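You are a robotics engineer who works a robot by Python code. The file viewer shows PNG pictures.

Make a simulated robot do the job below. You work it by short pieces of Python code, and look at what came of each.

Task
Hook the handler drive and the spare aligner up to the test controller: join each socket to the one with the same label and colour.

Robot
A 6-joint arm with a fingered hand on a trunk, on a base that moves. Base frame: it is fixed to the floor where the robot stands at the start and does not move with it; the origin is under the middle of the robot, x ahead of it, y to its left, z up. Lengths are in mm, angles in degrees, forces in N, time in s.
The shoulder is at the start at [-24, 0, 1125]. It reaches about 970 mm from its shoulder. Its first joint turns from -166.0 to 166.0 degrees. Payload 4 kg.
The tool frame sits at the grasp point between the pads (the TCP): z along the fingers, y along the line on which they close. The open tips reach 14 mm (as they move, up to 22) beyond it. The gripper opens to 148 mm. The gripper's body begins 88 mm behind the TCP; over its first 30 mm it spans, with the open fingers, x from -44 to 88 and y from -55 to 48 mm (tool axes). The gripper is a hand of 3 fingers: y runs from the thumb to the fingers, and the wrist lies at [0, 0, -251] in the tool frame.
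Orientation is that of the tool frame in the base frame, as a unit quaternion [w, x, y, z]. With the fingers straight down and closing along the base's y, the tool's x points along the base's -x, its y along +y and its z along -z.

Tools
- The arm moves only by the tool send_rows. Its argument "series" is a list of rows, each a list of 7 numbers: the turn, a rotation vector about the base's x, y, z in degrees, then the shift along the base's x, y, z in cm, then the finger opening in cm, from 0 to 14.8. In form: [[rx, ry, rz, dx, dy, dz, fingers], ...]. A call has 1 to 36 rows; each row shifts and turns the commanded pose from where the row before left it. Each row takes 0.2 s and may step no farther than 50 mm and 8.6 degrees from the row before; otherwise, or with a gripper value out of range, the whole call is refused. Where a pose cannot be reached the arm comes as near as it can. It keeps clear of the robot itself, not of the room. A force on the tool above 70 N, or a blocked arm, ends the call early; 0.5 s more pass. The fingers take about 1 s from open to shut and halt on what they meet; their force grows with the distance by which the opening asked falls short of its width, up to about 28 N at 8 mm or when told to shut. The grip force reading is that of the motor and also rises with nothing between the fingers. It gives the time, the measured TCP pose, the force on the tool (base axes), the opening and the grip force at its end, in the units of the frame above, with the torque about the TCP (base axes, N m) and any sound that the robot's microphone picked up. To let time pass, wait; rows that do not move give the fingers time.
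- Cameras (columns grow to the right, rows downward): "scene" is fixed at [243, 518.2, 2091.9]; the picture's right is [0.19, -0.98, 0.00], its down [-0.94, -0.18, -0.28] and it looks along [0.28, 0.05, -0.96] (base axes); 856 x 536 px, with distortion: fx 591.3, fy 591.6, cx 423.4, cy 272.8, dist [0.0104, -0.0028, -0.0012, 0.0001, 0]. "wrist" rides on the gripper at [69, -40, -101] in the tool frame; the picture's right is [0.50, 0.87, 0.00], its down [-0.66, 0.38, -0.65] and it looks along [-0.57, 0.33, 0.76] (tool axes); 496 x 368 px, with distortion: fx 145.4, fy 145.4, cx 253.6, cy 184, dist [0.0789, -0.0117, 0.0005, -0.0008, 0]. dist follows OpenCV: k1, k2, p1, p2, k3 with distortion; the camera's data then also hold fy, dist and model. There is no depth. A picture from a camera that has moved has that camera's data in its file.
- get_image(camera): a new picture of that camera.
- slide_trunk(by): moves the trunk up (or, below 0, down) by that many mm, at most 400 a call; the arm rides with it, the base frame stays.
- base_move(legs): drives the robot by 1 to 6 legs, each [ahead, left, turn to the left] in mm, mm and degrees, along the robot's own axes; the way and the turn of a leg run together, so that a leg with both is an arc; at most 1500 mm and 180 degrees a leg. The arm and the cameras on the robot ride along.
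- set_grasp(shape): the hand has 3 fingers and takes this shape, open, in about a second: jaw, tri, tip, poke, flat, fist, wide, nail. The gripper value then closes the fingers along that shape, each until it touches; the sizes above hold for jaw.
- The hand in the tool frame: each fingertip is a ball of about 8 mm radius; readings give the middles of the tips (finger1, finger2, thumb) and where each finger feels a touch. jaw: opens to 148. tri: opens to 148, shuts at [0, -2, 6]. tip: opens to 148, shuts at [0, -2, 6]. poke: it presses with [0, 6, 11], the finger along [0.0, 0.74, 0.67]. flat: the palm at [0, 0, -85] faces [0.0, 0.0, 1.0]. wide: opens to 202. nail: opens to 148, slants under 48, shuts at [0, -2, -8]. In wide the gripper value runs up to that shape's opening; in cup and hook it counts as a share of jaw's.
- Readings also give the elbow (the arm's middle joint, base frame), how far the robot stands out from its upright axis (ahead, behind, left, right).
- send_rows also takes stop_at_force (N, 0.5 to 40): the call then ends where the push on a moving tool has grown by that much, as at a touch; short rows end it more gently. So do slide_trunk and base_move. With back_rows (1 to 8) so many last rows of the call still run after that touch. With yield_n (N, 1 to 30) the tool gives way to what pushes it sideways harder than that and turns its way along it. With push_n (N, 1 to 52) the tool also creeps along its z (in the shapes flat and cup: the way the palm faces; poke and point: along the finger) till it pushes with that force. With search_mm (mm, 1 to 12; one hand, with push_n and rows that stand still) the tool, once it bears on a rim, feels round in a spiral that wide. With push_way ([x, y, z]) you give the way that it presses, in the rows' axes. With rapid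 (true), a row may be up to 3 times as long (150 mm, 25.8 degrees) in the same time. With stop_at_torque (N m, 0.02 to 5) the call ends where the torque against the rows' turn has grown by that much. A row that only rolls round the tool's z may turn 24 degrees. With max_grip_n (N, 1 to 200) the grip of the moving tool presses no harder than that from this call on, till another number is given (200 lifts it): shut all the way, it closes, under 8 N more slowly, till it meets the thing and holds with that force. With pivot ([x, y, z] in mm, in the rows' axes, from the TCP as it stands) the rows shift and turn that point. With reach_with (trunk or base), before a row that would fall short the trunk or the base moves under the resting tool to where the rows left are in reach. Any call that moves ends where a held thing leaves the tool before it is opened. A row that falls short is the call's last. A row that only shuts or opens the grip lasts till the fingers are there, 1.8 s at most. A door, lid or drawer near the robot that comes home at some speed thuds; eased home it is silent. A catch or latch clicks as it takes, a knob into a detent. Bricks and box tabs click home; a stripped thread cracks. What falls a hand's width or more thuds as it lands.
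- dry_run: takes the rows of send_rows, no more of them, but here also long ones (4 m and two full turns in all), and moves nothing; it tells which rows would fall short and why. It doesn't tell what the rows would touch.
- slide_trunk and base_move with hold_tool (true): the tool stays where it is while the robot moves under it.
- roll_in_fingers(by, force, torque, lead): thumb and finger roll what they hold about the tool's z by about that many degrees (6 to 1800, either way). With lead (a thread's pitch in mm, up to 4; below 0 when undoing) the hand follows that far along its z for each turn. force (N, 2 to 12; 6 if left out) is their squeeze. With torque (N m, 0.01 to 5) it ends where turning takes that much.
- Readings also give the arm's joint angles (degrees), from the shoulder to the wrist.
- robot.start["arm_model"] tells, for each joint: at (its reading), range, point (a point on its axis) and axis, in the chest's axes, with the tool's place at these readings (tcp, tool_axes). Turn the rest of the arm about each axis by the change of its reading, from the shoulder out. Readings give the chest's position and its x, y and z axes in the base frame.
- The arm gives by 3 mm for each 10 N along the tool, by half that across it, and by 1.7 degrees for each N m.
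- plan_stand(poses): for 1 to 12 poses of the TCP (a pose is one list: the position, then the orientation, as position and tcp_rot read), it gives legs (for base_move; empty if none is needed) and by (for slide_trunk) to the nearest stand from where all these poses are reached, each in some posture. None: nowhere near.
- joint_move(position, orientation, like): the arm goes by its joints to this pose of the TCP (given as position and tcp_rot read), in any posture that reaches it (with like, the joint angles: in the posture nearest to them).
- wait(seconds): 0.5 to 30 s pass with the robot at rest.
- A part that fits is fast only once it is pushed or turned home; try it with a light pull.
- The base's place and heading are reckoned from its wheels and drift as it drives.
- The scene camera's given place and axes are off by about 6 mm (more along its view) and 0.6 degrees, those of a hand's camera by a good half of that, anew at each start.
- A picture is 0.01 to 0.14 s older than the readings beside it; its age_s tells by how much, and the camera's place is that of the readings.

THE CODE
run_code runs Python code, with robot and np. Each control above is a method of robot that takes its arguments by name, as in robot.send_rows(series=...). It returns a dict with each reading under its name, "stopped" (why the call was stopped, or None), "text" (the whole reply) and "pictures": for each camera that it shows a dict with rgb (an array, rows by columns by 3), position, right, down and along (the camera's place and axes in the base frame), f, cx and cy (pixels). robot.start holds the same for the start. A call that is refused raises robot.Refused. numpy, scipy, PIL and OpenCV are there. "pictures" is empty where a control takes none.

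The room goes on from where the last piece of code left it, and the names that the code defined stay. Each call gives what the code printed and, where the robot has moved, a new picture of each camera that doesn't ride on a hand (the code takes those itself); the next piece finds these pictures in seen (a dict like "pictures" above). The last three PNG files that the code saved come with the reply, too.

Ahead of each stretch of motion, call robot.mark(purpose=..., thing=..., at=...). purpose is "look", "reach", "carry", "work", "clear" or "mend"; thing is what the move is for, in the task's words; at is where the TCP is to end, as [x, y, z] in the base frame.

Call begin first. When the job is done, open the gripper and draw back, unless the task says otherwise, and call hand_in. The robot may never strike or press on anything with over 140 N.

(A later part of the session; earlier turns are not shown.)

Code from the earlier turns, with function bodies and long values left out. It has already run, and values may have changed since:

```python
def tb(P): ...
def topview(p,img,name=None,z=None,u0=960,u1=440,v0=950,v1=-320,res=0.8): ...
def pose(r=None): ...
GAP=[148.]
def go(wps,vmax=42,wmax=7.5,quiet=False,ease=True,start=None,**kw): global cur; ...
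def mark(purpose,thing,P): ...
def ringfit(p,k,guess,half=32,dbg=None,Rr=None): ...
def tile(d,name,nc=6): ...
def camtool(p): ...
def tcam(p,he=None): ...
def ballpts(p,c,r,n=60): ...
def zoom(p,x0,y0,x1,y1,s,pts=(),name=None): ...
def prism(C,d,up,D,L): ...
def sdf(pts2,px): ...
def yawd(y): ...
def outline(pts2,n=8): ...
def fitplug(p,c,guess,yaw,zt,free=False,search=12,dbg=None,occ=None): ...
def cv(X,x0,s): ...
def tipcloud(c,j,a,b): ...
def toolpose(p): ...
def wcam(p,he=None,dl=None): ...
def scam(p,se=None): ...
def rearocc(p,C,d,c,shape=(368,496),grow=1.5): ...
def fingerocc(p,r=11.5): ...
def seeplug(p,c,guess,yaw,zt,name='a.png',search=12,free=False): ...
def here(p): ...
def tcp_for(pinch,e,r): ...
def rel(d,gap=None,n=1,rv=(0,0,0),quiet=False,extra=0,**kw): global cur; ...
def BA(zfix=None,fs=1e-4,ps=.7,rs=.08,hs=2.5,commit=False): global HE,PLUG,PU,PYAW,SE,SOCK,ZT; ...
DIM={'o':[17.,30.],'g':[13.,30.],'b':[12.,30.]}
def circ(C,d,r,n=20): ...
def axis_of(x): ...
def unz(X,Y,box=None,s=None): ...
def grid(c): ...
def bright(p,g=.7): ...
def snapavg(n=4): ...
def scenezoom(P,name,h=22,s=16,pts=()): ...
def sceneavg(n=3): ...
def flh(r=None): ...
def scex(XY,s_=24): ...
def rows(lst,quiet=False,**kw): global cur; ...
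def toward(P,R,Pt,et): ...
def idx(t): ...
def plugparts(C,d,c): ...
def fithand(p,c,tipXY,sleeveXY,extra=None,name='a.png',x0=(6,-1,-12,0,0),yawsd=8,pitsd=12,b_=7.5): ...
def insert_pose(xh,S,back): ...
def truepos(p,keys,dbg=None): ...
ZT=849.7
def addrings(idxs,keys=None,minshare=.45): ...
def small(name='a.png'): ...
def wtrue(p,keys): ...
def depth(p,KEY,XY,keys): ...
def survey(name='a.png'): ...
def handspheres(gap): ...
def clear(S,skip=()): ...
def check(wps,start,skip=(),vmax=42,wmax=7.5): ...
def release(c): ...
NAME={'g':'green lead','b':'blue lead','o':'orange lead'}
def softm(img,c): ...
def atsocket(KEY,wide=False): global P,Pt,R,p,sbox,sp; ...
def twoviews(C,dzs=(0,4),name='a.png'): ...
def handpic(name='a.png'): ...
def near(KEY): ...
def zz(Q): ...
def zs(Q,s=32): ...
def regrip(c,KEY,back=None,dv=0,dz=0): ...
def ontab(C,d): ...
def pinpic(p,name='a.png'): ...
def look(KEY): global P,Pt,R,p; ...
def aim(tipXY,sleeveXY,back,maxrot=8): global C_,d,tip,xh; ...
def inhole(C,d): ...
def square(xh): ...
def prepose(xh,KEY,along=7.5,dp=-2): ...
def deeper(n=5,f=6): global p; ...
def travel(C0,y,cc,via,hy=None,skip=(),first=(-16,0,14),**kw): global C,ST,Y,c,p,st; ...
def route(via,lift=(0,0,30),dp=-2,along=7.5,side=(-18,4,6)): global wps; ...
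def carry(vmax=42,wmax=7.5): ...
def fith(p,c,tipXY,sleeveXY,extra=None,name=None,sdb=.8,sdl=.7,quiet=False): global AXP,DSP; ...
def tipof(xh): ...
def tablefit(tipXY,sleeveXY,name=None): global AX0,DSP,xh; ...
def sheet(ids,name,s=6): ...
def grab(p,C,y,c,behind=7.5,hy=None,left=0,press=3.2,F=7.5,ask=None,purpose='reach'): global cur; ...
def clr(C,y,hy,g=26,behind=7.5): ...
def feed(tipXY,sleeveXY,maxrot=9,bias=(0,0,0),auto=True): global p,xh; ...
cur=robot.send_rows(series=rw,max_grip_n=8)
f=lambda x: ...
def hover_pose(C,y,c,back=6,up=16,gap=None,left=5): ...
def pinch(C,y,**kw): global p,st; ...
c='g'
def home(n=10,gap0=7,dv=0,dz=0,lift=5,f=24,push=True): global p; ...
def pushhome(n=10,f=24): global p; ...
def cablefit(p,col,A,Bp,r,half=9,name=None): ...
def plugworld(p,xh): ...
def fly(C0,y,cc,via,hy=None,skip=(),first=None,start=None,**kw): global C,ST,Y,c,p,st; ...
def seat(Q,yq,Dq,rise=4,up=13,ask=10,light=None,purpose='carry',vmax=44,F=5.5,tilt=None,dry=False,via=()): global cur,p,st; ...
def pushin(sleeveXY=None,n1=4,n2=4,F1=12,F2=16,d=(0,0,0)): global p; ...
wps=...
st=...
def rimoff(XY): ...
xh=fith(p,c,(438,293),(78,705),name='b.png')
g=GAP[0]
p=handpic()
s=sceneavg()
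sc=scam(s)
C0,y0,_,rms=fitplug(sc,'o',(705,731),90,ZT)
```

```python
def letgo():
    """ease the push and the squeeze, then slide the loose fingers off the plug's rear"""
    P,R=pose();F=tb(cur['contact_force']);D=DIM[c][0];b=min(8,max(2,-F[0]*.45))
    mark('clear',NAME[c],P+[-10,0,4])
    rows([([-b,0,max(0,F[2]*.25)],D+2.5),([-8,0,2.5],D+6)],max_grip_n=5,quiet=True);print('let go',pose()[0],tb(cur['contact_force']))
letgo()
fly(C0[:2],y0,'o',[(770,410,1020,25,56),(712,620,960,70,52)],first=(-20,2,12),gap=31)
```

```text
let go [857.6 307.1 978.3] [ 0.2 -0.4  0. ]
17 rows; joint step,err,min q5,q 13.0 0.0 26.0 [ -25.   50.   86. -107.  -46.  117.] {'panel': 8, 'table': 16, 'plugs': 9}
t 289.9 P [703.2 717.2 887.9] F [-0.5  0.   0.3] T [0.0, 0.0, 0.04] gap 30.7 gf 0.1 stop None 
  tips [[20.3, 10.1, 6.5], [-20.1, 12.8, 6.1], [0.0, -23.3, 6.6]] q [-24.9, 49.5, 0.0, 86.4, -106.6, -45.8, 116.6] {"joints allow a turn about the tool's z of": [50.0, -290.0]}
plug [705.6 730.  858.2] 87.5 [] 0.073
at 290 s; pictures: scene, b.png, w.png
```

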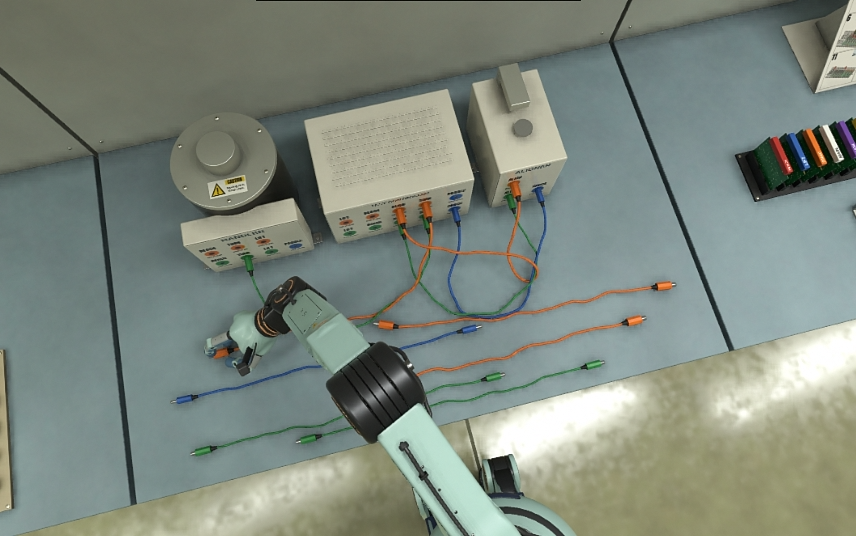

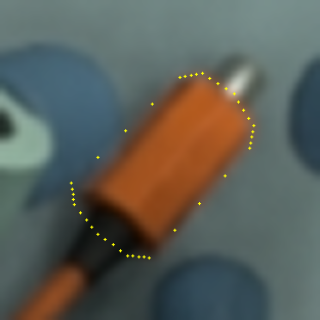

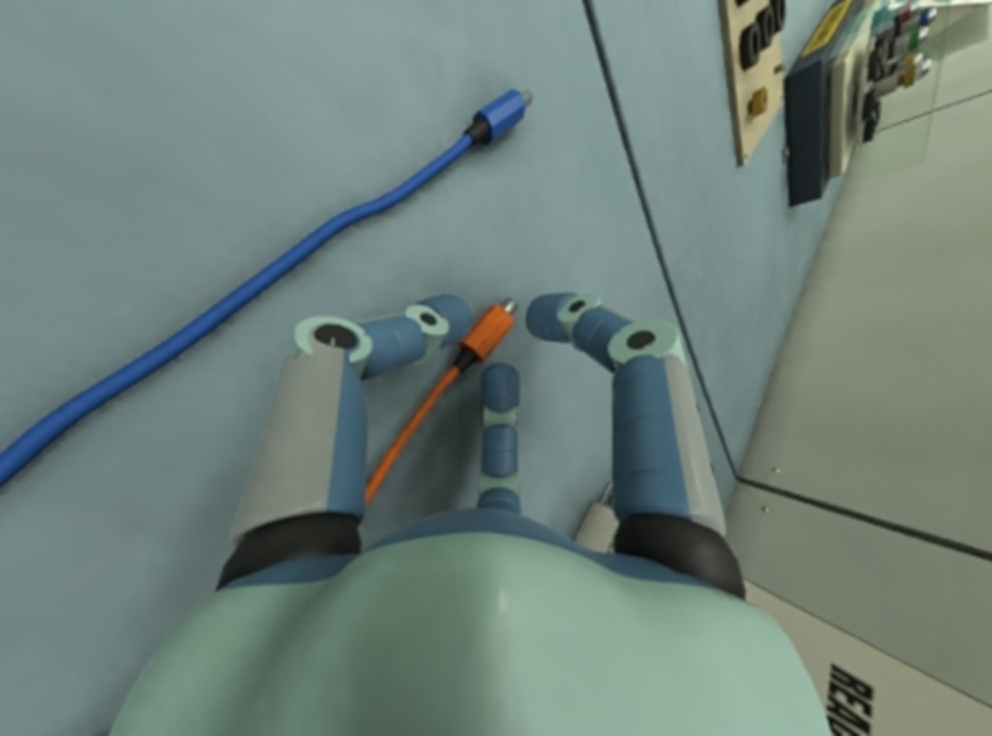

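```python
KEY='H_TURN_o';GAP[0]=28
pinch(np.array([705.6,731.5,858.2]),88.5,hy=86,ask=19,press=2.7,F=7,behind=8)
```

```text
t 291.7 P [707.7 727.1 869.5] F [-0.2 -0.1  1.3] T [-0.04, 0.02, -0.02] gap 21.0 gf 3.3 stop None 
  tips [[12.2, 6.8, 3.9], [-13.7, 9.2, 5.0], [0.0, -16.4, 5.0]] q [-26.1, 50.9, 0.0, 87.9, -98.7, -40.9, 113.1] {'touch': [None, [-13.0, 3.9, 5.8], [-3.2, -10.9, 4.2]], "joints allow a turn about the tool's z of": [60.0, -280.0]}
tips flh [array([11.5,  0.2,  8.8]), array([ -0.4, -14.8,  -8.8]), array([-0.9, 14.2, -9.6])] touch [None, array([ -1. ,  -9.9, -10.9]), array([-1.6,  7.8, -9.1])]
at 292 s; pictures: scene, a.png
```

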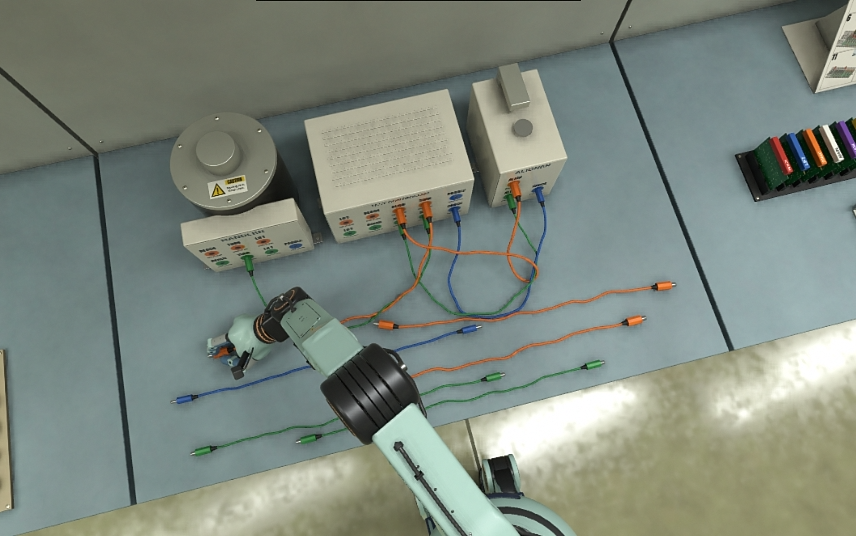

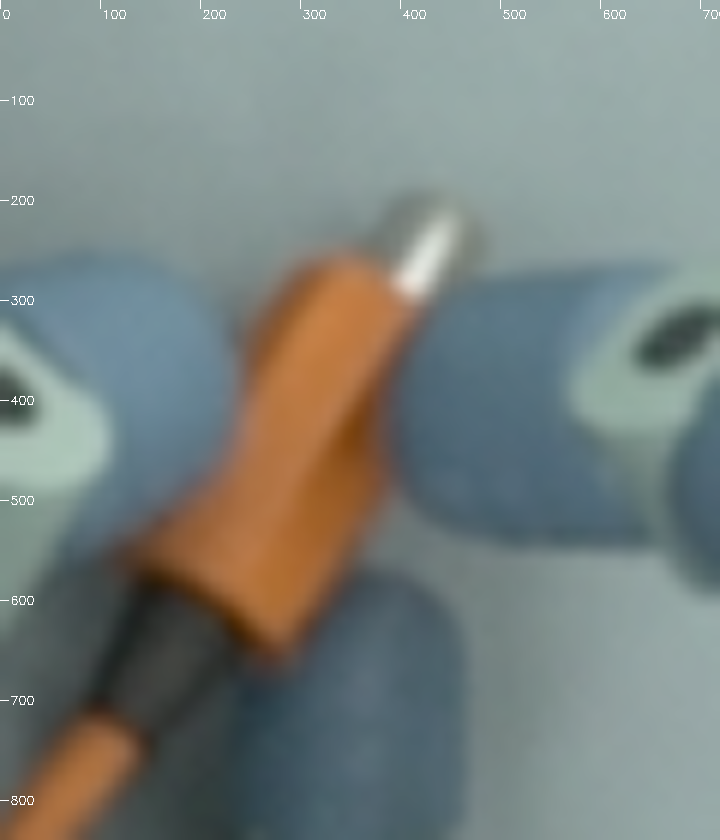

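```python
tablefit((432,240),(118,724),'b.png');print(plugworld(p,xh))
xh=np.array([xh[0],xh[1],xh[2]-.3,xh[3]-1,-1.]);GAP[0]=12.5
j,cl=route([(735,700,950,52,54),(790,660,990,14,55)],lift=(0,-2,28),dp=0,side=(-18,3,6),along=9)
if j[0]<26 and j[1]<1 and cl['panel']>4 and cl['plugs']>2:
    mark('carry',NAME[c],wps[-1][0]);go(wps,42,8.2,start=st,max_grip_n=9);flh();look(KEY)
```

```text
centre [  6.5   0.7 -10.8] yaw,pitch [6.7 2.6] dSP 0.5 nose [30.1  3.5 -9.7] axis at pinch [  0.  -11.1] from rear 8.8 res [-0.1  0.1  0.1 -0.1  0.3 -0.3  0.7  0.2  0.4  0.1  0.1]
(array([706.4, 732.5, 857.4]), array([-0.,  1.,  0.]))
[844.6 640.  981.5] [-5.7 54.   0. ]
18 rows; joint step,err,min q5,q 18.0 0.0 23.0 [-41.  43.  85.  89. -39.  -2.] {'panel': 16, 'table': 8, 'plugs': 57}
t 296.0 P [844.6 641.  984.3] F [-0.2  1.   0.1] T [0.01, 0.04, 0.0] gap 18.7 gf 3.6 stop None 
  tips [[8.4, 6.6, 2.2], [-12.7, 6.7, 4.7], [0.3, -16.3, 5.4]] q [-40.8, 43.1, 0.0, 85.2, 89.8, -39.5, -2.5] {'touch': [None, [-9.9, 2.5, 5.5], [-1.7, -11.7, 5.3]], "joints allow a turn about the tool's z of": [170.0, -170.0]}
tips flh [array([ 8.1, -1.5,  7.1]), array([ -0.8, -12.2,  -8.9]), array([-0.4, 14.3, -9.6])] touch [None, array([-0. , -7.1, -9.2]), array([-0.2,  9.3, -9. ])]
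true [843.9 640.2 983.4] [-0.9 -1.1  0. ] ['H_TURN_o'] [0.  0.2]
at 296 s; pictures: scene, b.png, a.png
```

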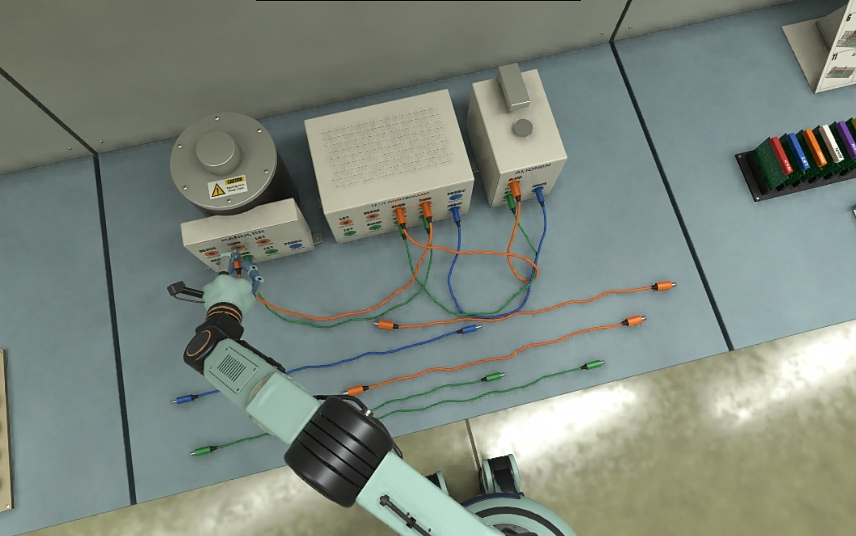

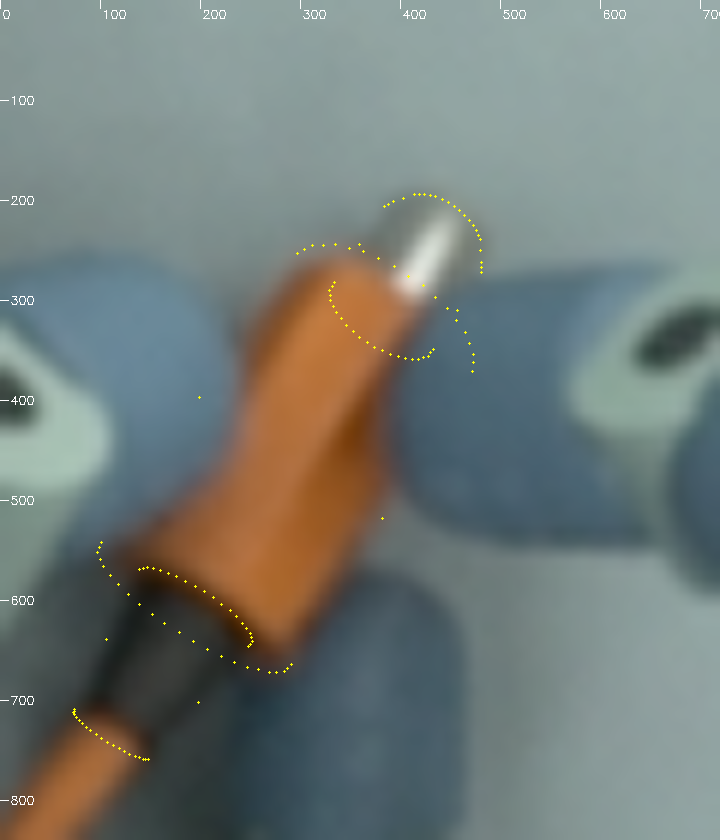

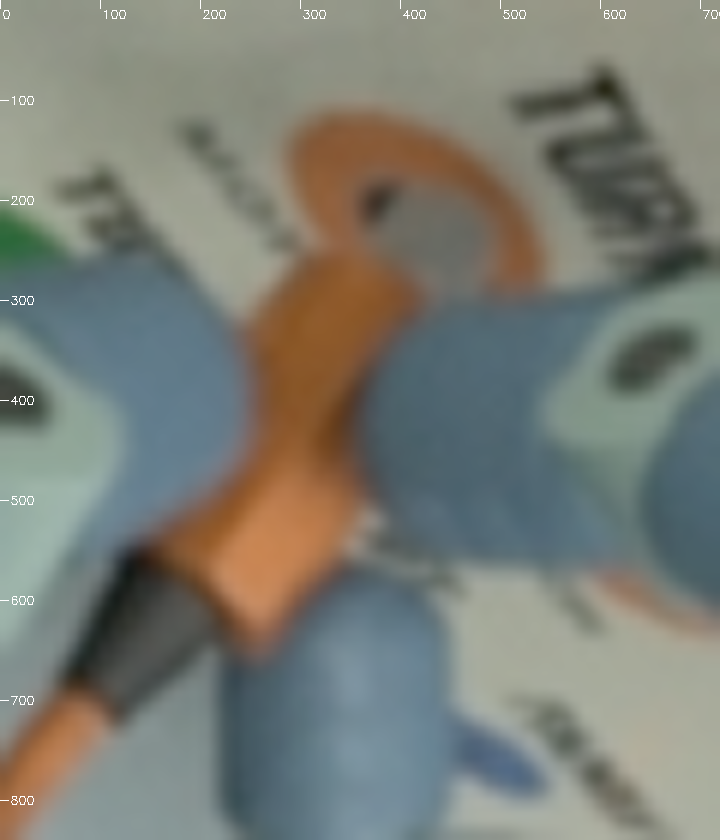

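```python
AX0=np.array([.8,-11.5]);feed((438,237),(90,700))
```

```text
centre [  6.7   1.8 -11.2] yaw,pitch [4.1 5. ] dSP 0.1 nose [30.5  3.5 -9.2] axis at pinch [  1.4 -11.8] from rear 8.6 res [ 0.1  0.1  0.2  0.1  0.7 -0.4  0.4  0.4  0.1]
tip-S [-5.6  4.6 11.4] dir [0.99, -0.03, 0.11] move [ 5.3 -4.2 -5.9] [-0.   6.   1.5]
t 297.8 P [853.3 636.  975.2] F [-0.8  0.2 -0.6] T [0.04, 0.04, 0.01] gap 18.7 gf 6.3 stop None 
  tips [[8.2, 5.3, 0.8], [-13.0, 7.2, 3.8], [-0.2, -14.8, 5.7]] q [-38.6, 43.3, 0.0, 81.6, 102.2, -35.1, -16.7] {'touch': [[7.7, 3.2, 10.9], [-10.2, 2.3, 4.2], [0.0, -13.4, 4.5]], "joints allow a turn about the tool's z of": [190.0, -150.0]}
tips flh [array([ 6.5, -0.5,  7.3]), array([ -1.6, -12.7,  -8.4]), array([-0. , 12.7, -9.5])] touch [array([13.7,  1.1,  0. ]), array([-1.3, -7.1, -8.7]), array([-0.4, 11.6, -8.1])]
t 298.8 P [858.1 636.4 975.7] F [-4.9  1.2  1. ] T [0.02, 0.0, 0.03] gap 17.7 gf 9.2 stop None 
  tips [[7.0, 4.0, 2.2], [-11.8, 6.4, 3.9], [-0.2, -14.8, 5.7]] q [-38.3, 43.8, 0.0, 80.4, 103.0, -35.0, -17.9] {'touch': [[6.2, 0.1, 10.5], [-10.3, 2.5, 3.4], [-1.4, -11.4, 4.5]], "joints allow a turn about the tool's z of": [190.0, -150.0]}
tips flh [array([6.6, 0. , 5.1]), array([ -1.1, -11.4,  -8. ]), array([-0. , 12.7, -9.5])] touch [array([11.6,  3. , -2. ]), array([-1.9, -7.3, -8.2]), array([-0.6,  9.2, -8.2])]
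at 299 s; pictures: scene, a.png, b.png
```

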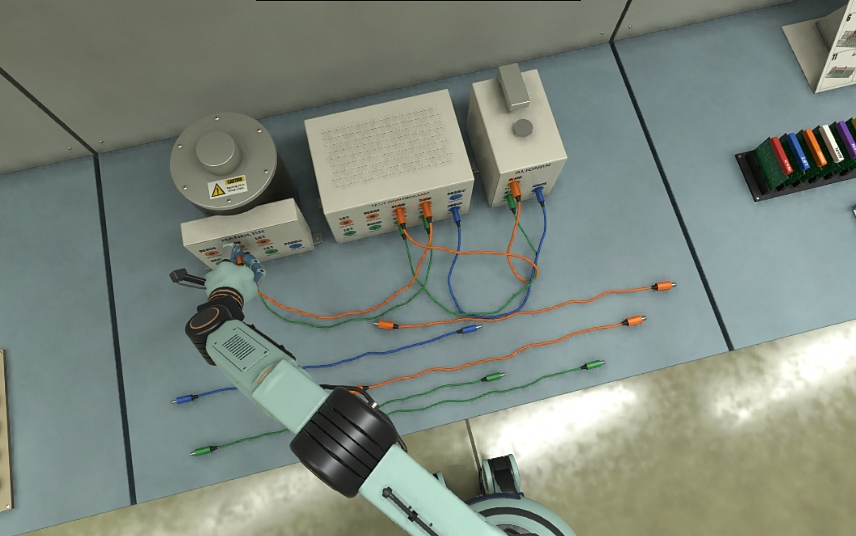

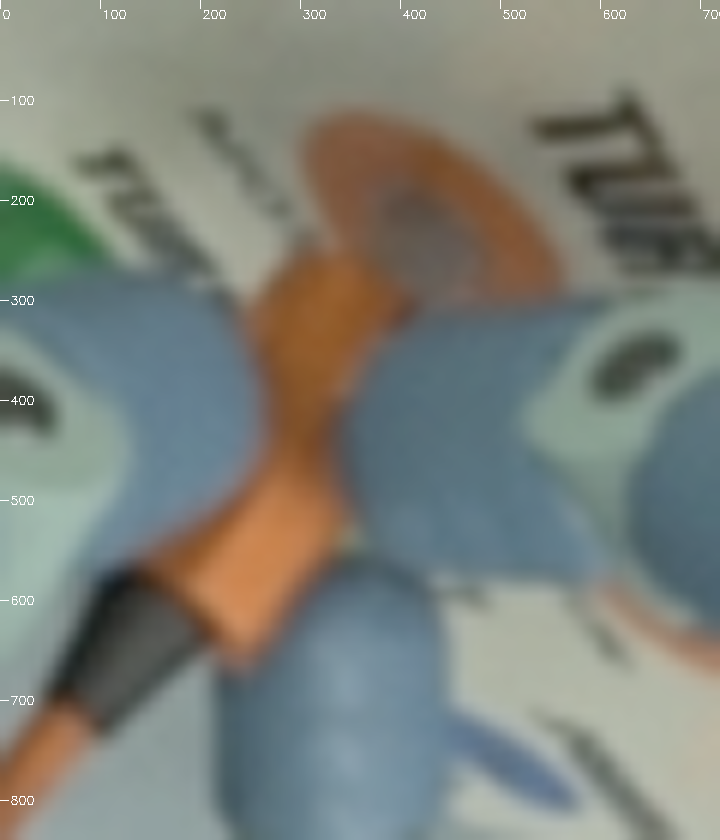

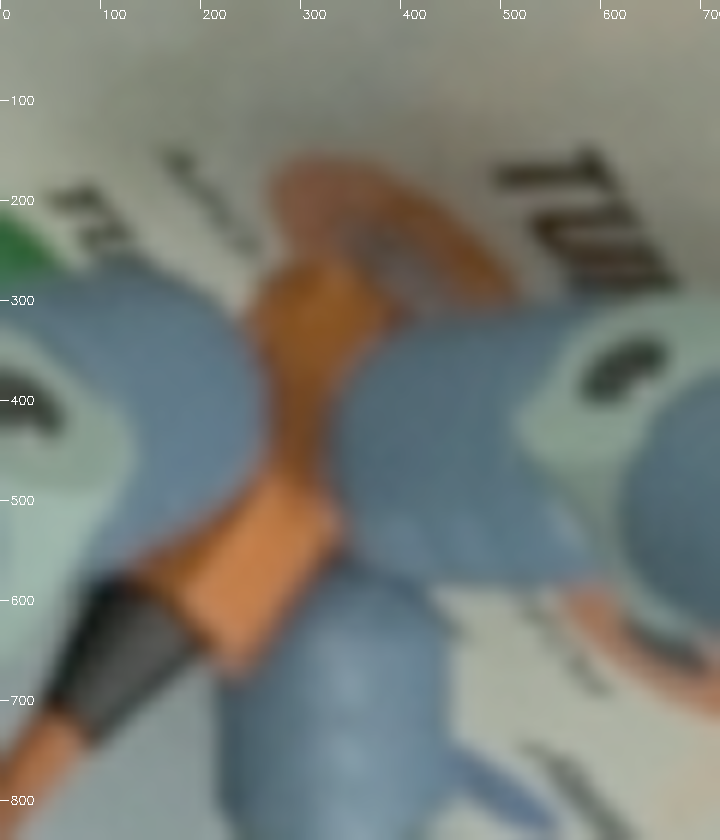

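```python
print(depth(p,KEY,(68,722),[KEY,'H_LIFT_o']))
rows([([2,0,0],GAP[0])]*3,max_grip_n=10);p=handpic()
```

```text
(np.float64(6.3), array([ 0.9, -0.5]))
t 299.8 P [862.6 636.  977.1] F [-6.4  0.8  3.1] T [0.04, 0.01, 0.01] gap 18.4 gf 10.3 stop None 
  tips [[5.2, 3.0, -0.3], [-11.8, 6.4, 3.9], [-0.2, -14.8, 5.7]] q [-37.9, 44.1, 0.0, 79.5, 103.7, -34.8, -18.9] {'touch': [[3.2, 0.3, 8.1], [-9.3, 2.1, 4.1], [-0.9, -13.4, 5.3]], "joints allow a turn about the tool's z of": [190.0, -150.0]}
tips flh [array([3.4, 0. , 5. ]), array([ -1.1, -11.4,  -8. ]), array([-0. , 12.7, -9.5])] touch [array([ 8.2,  1.3, -2.5]), array([-0.9, -6.5, -8.1]), array([-0.3, 11.2, -9.2])]
at 300 s; pictures: scene, a.png
```

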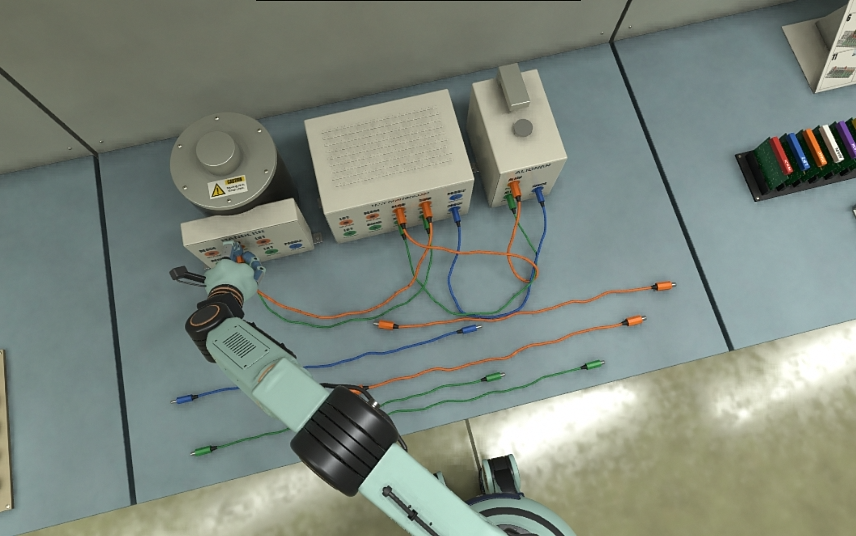

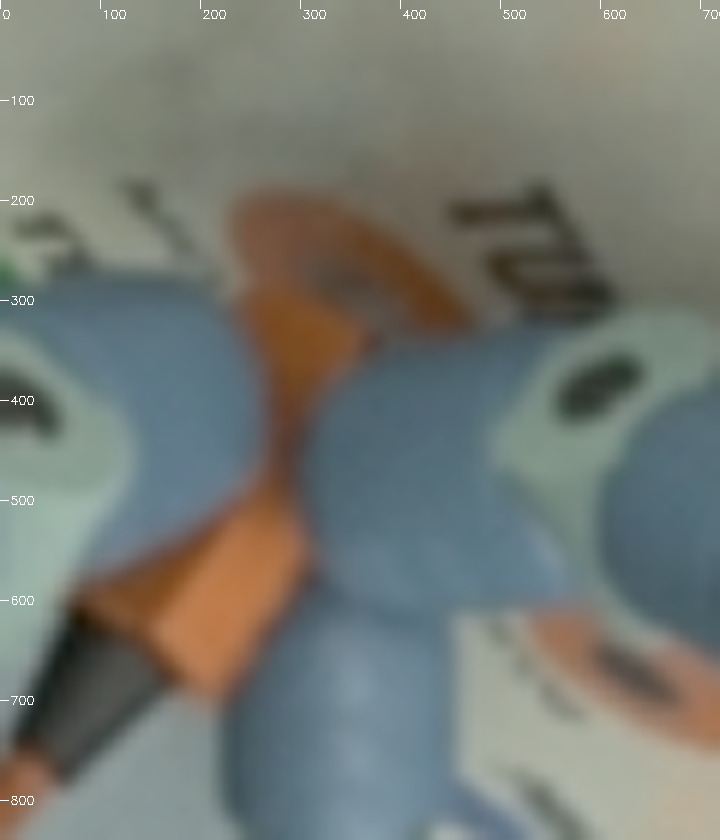

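```python
print(depth(p,KEY,(38,768),[KEY,'H_LIFT_o']))
def home(n=10,gap0=7,dv=0,dz=0,lift=4.5,f=24,push=True):
    """take the half-seated plug from below behind its shoulder, level it and press it home"""
    global p
    mark('work',NAME[c],SOCK[KEY]+[-37,0,4])
    P,R=pose();F=tb(cur['contact_force']);k=DIM[c][0]-13;b=min(7,max(2,-F[0]*.5))
    off=truepos(p,[KEY]+sorted(near(KEY),key=lambda q:np.linalg.norm(SOCK[q]-SOCK[KEY]))[1:2])[1]
    back=max(0,P[0]-b*.3-855)
    rows([([-b,0,0],16.5+k),([-back,0,0],21+k)],quiet=True)
    P,R=pose();T=SOCK[KEY]+[-39.5-gap0,dv-off[1],-0.5+dz];dP,rv=toward(P,R,T,(0,61,0));print('regrip',dP,rv,off)
    m=max(2,int(np.ceil(np.linalg.norm(rv)/7.5)))
    rows([(dP/m,22+k+2,rv/m)]*m+[([0,0,0],0),([0,0,0],0),([0,0,lift/2],0),([1,0,lift/2],0)],max_grip_n=12)
    p=handpic('b.png')
    if not push: return
    return pushhome(n,f)
home(gap0=5.5,push=False)
```

```text
(np.float64(5.5), array([-0.5,  0.3]))
regrip [-18.6  -0.1 -11.7] [ -0.1 -13.2   4.3] [0. 0. 0.]
t 303.6 P [838.2 636.5 966.9] F [-2.1  0.4 -0.8] T [-0.02, 0.02, 0.0] gap 10.6 gf 11.0 stop None 
  tips [[15.8, 9.7, 4.5], [-5.9, 3.4, 5.4], [0.2, -10.0, 4.3]] q [-40.1, 43.4, 0.0, 93.7, 66.1, -41.5, 17.6] {'touch': [[11.5, 6.8, 7.1], [0.2, 1.1, 6.3], [2.0, -5.2, 3.6]], "joints allow a turn about the tool's z of": [150.0, -190.0]}
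tips flh [array([14.7, -0.5, 12.1]), array([ 2.3, -5.9, -6. ]), array([ 0.5,  8.8, -6.4])] touch [array([13.7, -0.1,  6.4]), array([ 5.5, -0.9, -3.2]), array([ 2.4,  5.5, -2.9])]
at 304 s; pictures: scene, b.png
```

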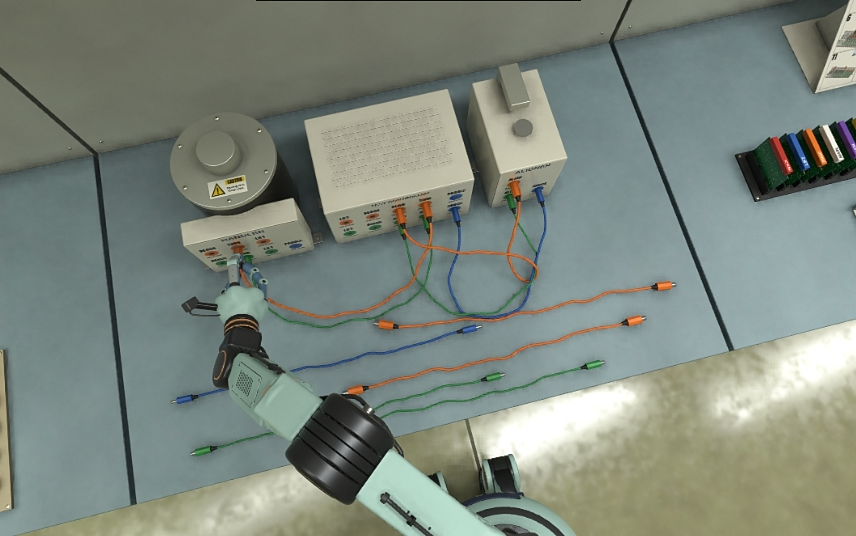

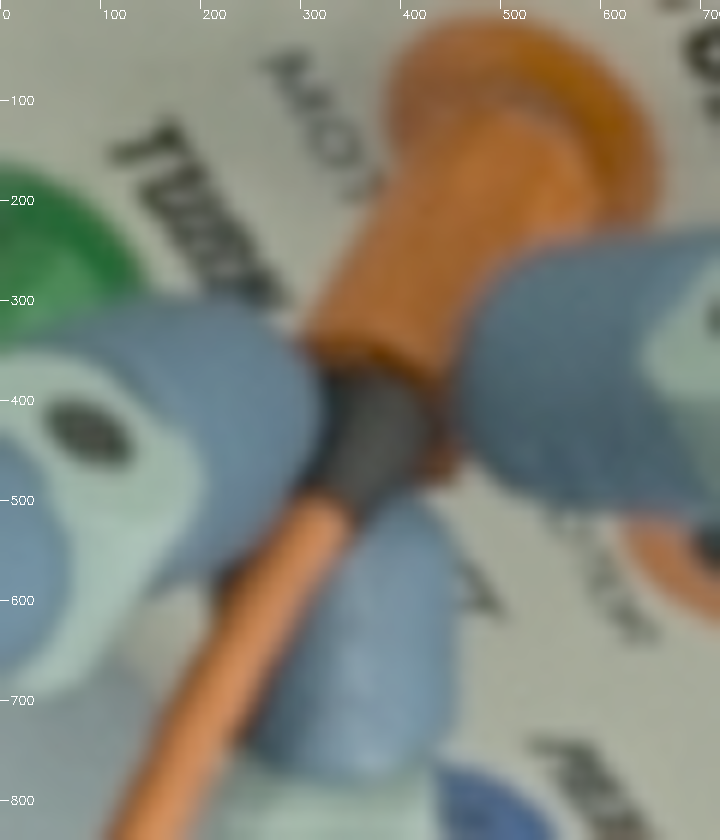

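```python
print(depth(p,KEY,(328,508),[KEY,'H_REACH_o']))
pushhome(8,22)
```

```text
(np.float64(2.3), array([-1.5,  1.1]))
t 305.6 P [844.8 635.5 968. ] F [-23.   -3.9  -3. ] T [-0.06, -0.02, -0.05] gap 10.9 gf 12.1 stop None 
  tips [[15.2, 10.2, 4.3], [-6.0, 0.5, 3.5], [0.2, -10.0, 4.3]] q [-39.5, 44.1, 0.0, 91.9, 67.0, -40.5, 16.0] {'touch': [[13.4, 4.3, 10.7], [-1.8, 1.9, 10.3], [2.2, -6.9, 5.0]], "joints allow a turn about the tool's z of": [150.0, -180.0], 'heard': 'snap'}
tips flh [array([14.4, -1.2, 12. ]), array([-0.2, -3.4, -6.1]), array([ 0.5,  8.8, -6.4])] touch [array([16.8,  3. ,  4.5]), array([ 7.9, -2.5, -6.7]), array([ 3.1,  7.1, -4.2])]
HOME H_TURN_o 10
at 306 s; pictures: scene, a.png
```

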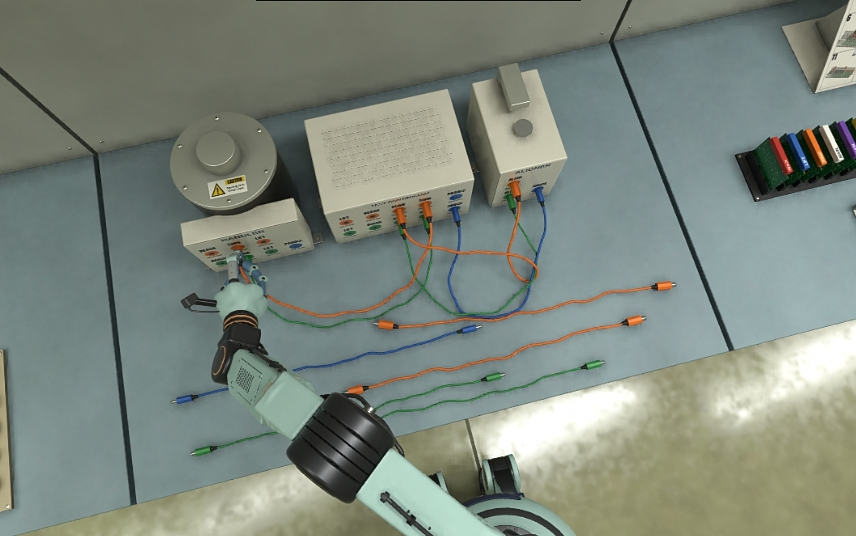

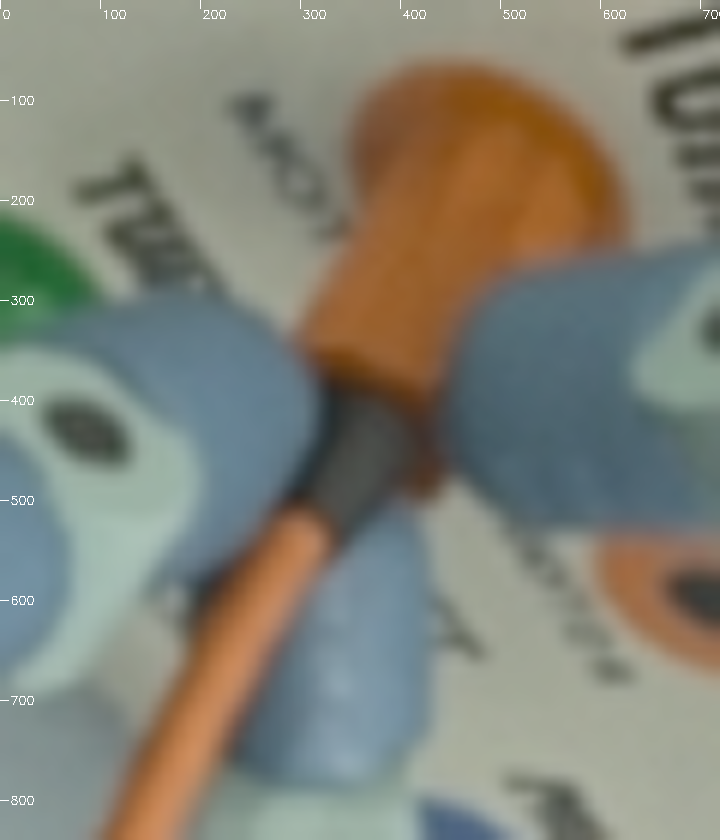

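```python
print(depth(p,KEY,(310,522),[KEY,'H_LIFT_o','H_REACH_o']))
GT=50
travel((520.5,794),90,'g',[(730,670,1010,25,56),(570,750,950,70,52)],first=(-18,0,18),hy=88)
w=wcam(p);print(cablefit(w,'b',(629,730),(629,785),2.5,half=12).round(1))
```

```text
(np.float64(-2.6), array([-1.4,  1. ]))
17 rows; joint step,err,min q5,q 16.0 0.0 27.0 [-43.  40. 114. -65. -35.  87.] {'panel': 23, 'table': 16, 'plugs': 50}
t 310.5 P [517.7 781.1 888.7] F [ 0.1 -0.  -0.6] T [0.03, -0.0, 0.01] gap 27.8 gf 0.0 stop None 
  tips [[18.7, 11.2, 5.4], [-18.9, 11.5, 5.7], [0.0, -22.7, 5.9]] q [-42.8, 39.7, 0.0, 115.4, -64.3, -35.1, 85.3] {"joints allow a turn about the tool's z of": [80.0, -260.0]}
plug [520.1 796.4 856.2] 88.7 [] 0.061
[[627.5 730.    5.2]
 [628.7 735.    5.9]
 [629.6 740.    5.7]
 [630.  745.    6. ]
 [630.4 750.    5.8]
 [630.6 755.    5.8]
 [631.  760.    6.3]
 [631.5 765.    6.2]
 [631.6 770.    6.4]
 [631.9 775.    6.7]
 [632.  780.    6.9]
 [632.2 785.    6.8]]
at 310 s; pictures: scene, b.png, w.png
```

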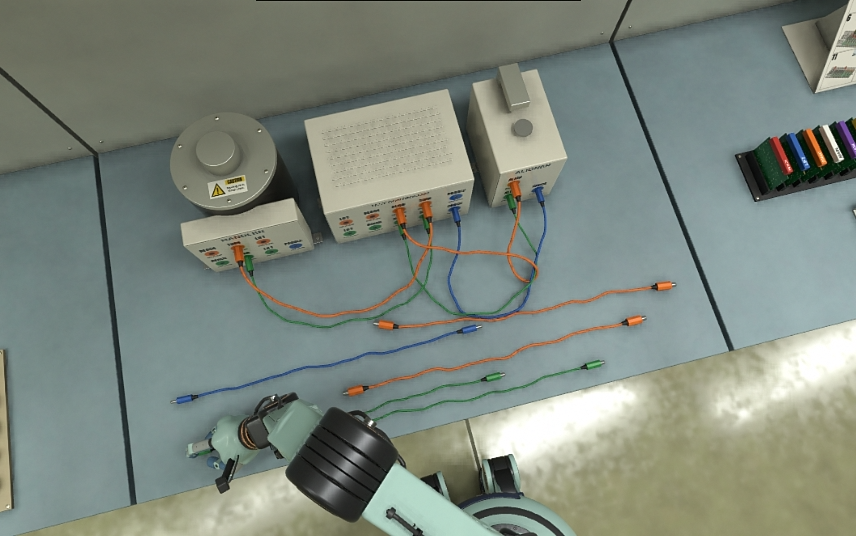

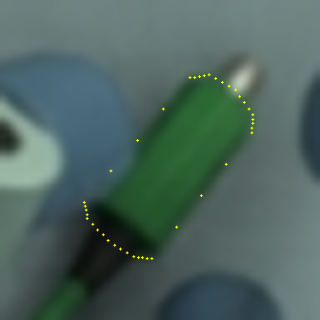

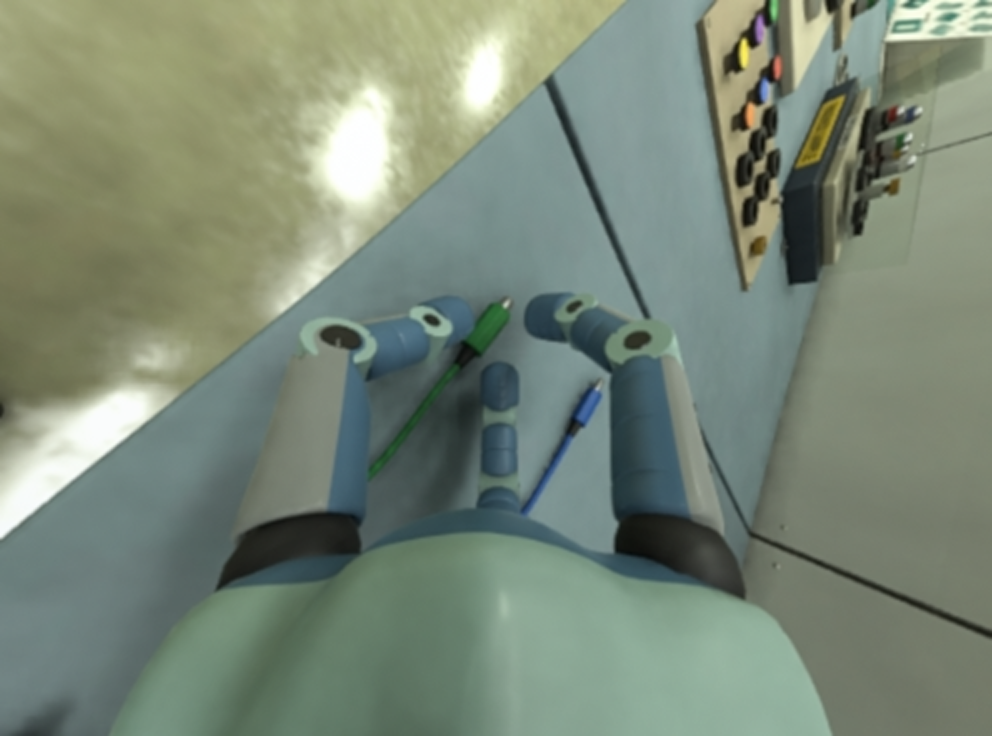

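```python
KEY='H_REACH_g';GAP[0]=24
pinch(np.array([520.1,796.8,856.2]),89,ask=15.5,press=2.7,F=6,behind=6.5)
```

```text
t 312.2 P [521.4 790.6 866.6] F [-0.2 -0.1  3.1] T [0.02, 0.01, 0.02] gap 15.8 gf 3.3 stop None 
  tips [[10.4, 5.7, 3.5], [-11.2, 9.3, 4.8], [0.5, -13.9, 4.5]] q [-42.6, 43.6, 0.0, 111.9, -65.6, -35.8, 85.8] {'touch': [None, [-11.3, 3.6, 6.0], [-2.8, -11.6, 9.1]], "joints allow a turn about the tool's z of": [80.0, -260.0]}
tips flh [array([9.9, 0.3, 7.4]), array([  0.8, -13.7,  -6.9]), array([-0.3, 12.3, -7.9])] touch [None, array([ -0. ,  -8.8, -10. ]), array([  2.3,   8.6, -12. ])]
at 312 s; pictures: scene, a.png
```

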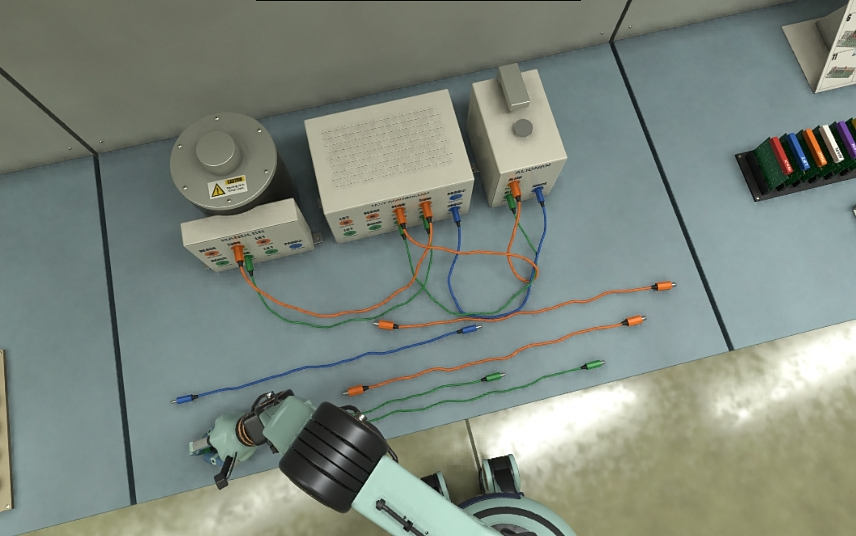

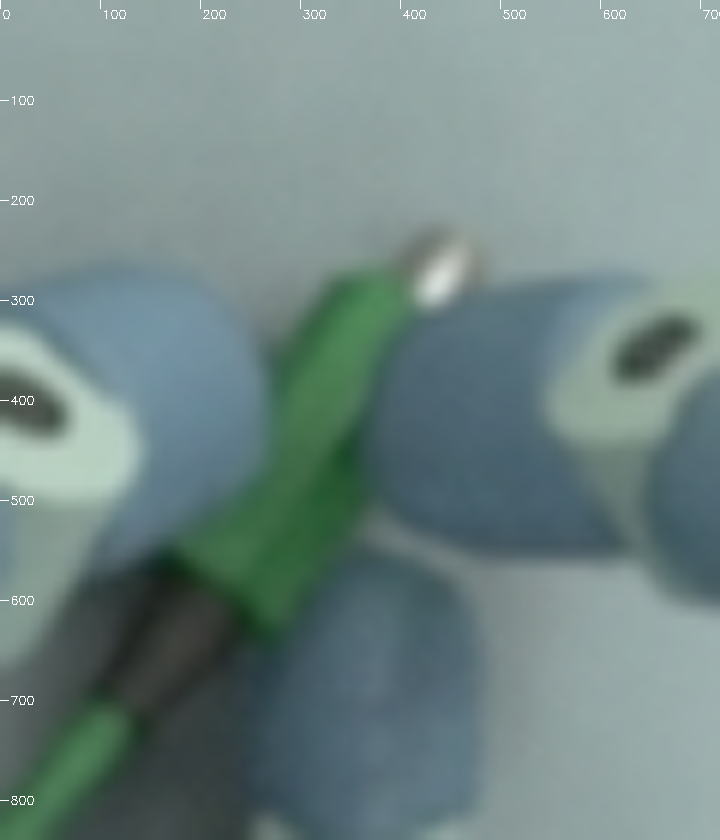

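```python
tablefit((438,266),(116,712),'b.png');print(plugworld(p,xh))
seat((628.8,755),86,5,up=17,tilt=51)
```

```text
centre [  6.9   0.4 -10.3] yaw,pitch [3.3 2.4] dSP -0.3 nose [29.   1.6 -9.4] axis at pinch [ -0.  -10.6] from rear 8.4 res [ 0.1 -0.  -0.   0.1  0.2 -0.1  0.3  0.2 -0.2 -0.1 -0.1]
(array([521. , 795.7, 855.3]), array([-0.,  1., -0.]))
[629.2 748.4 867.1] [82.6 51.   4.5] 7 (np.float64(5.0), np.float64(0.0), np.float64(35.0), array([-33.,  45., 104., -76., -37.,  95.])) {'panel': 208, 'table': 3, 'plugs': 161}
t 313.4 P [597.  761.7 880.8] F [-0.   0.7  1. ] T [-0.04, -0.01, -0.01] gap 13.9 gf 3.1 stop stopped in row 4: the held thing left the tool; the commanded pose is now the measured one 
  tips [[8.2, 5.4, 3.7], [-8.9, 5.4, 3.4], [-0.6, -11.1, 3.5]] q [-35.4, 43.1, 0.0, 107.2, -74.1, -36.2, 94.1] {"joints allow a turn about the tool's z of": [80.0, -260.0], 'stopped in row 4': 'the held thing left the tool; the commanded pose is now the measured one'}
tips flh [array([ 8.9, -0.6,  5.6]), array([-0.3, -9.1, -6. ]), array([-0.9,  9.3, -7. ])] touch []
at 313 s; pictures: scene, b.png, a.png
```

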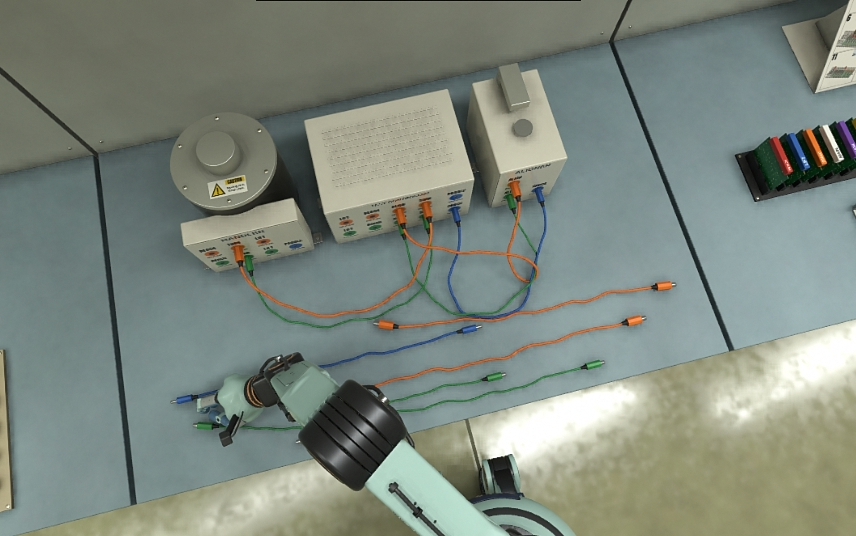

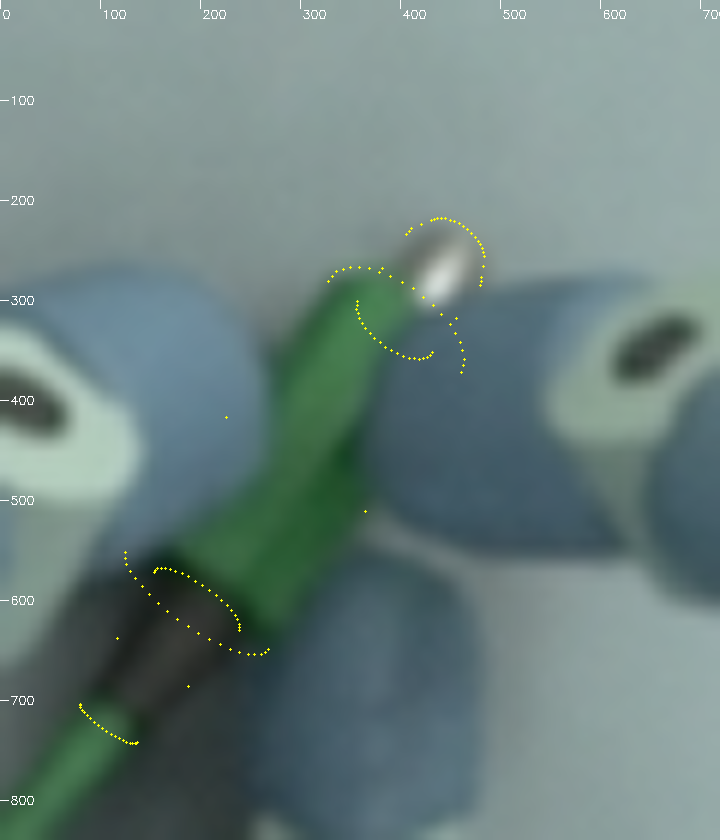

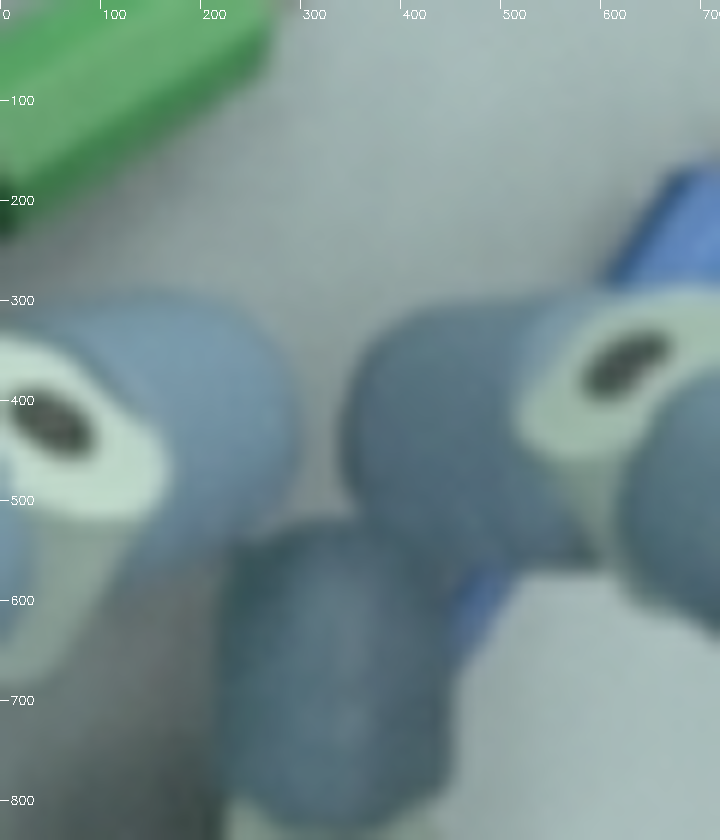

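```python
p=snapavg();w=wcam(p);o=topview(w,w['rgb'],'a.png',z=ZT+6,u0=690,u1=470,v0=870,v1=650,res=.3)
C,Y=seeplug(p,'g',(565,788),70,ZT,name='b.png',search=21)
```

```text
plug [568.5 785.6 856.2] 73.9 [] 0.069
at 313 s; pictures: a.png, b.png
```

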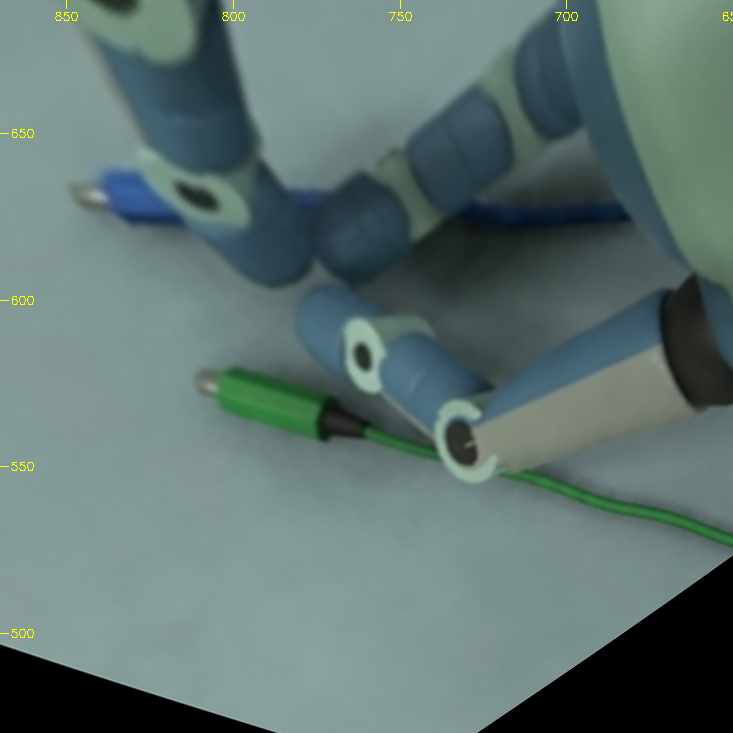

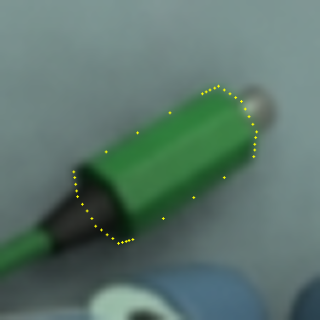

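```python
Cn=np.array([568.8,786.8,856.2]);GT=51
Ph,eh,gh=hover_pose(Cn,75,c,up=13,left=0,back=2,gap=25)
mark('mend',NAME[c],Ph);go([(pose()[0]+[-12,4,6],(80,51,4.5),20),(Ph,eh,gh,.7)],max_grip_n=8)
p=snapavg();C,Y=seeplug(p,c,Cn,74,ZT,name='b.png')
pinch(Cn*.5+(C+yawd(74)*1.2)*.5,74.5,ask=15,press=3.4,F=7.5,behind=6.5,purpose='mend')
```

```text
t 314.5 P [567.9 778.2 885.7] F [ 1.6 -0.1  0.1] T [0.01, 0.0, 0.01] gap 25.3 gf 0.1 stop None 
  tips [[17.0, 10.1, 5.8], [-17.3, 9.8, 5.9], [0.2, -20.3, 6.2]] q [-42.0, 40.8, 0.0, 114.3, -47.9, -33.7, 79.3] {"joints allow a turn about the tool's z of": [90.0, -250.0]}
plug [567.7 785.6 856.2] 74.1 [] 0.057
t 316.4 P [565.8 780.7 866.7] F [-2.7  0.3  5.9] T [0.06, 0.08, 0.03] gap 16.2 gf 4.8 stop None 
  tips [[7.7, 4.7, 2.7], [-10.3, 9.1, 3.9], [-0.4, -14.2, 4.6]] q [-42.4, 43.5, 0.0, 113.6, -44.5, -34.6, 76.6] {'touch': [[2.6, 5.2, 11.4], [-8.3, 3.9, 4.5], [-3.5, -11.9, 9.4]], "joints allow a turn about the tool's z of": [90.0, -250.0]}
tips flh [array([ 7.6, -0.2,  5.6]), array([  0.5, -13. ,  -5.8]), array([-0.8, 12.1, -8.7])] touch [array([12. , -3.2, -3. ]), array([ 0.4, -7.5, -6.9]), array([  2.1,   8.6, -12.8])]
at 316 s; pictures: scene, b.png, a.png
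```

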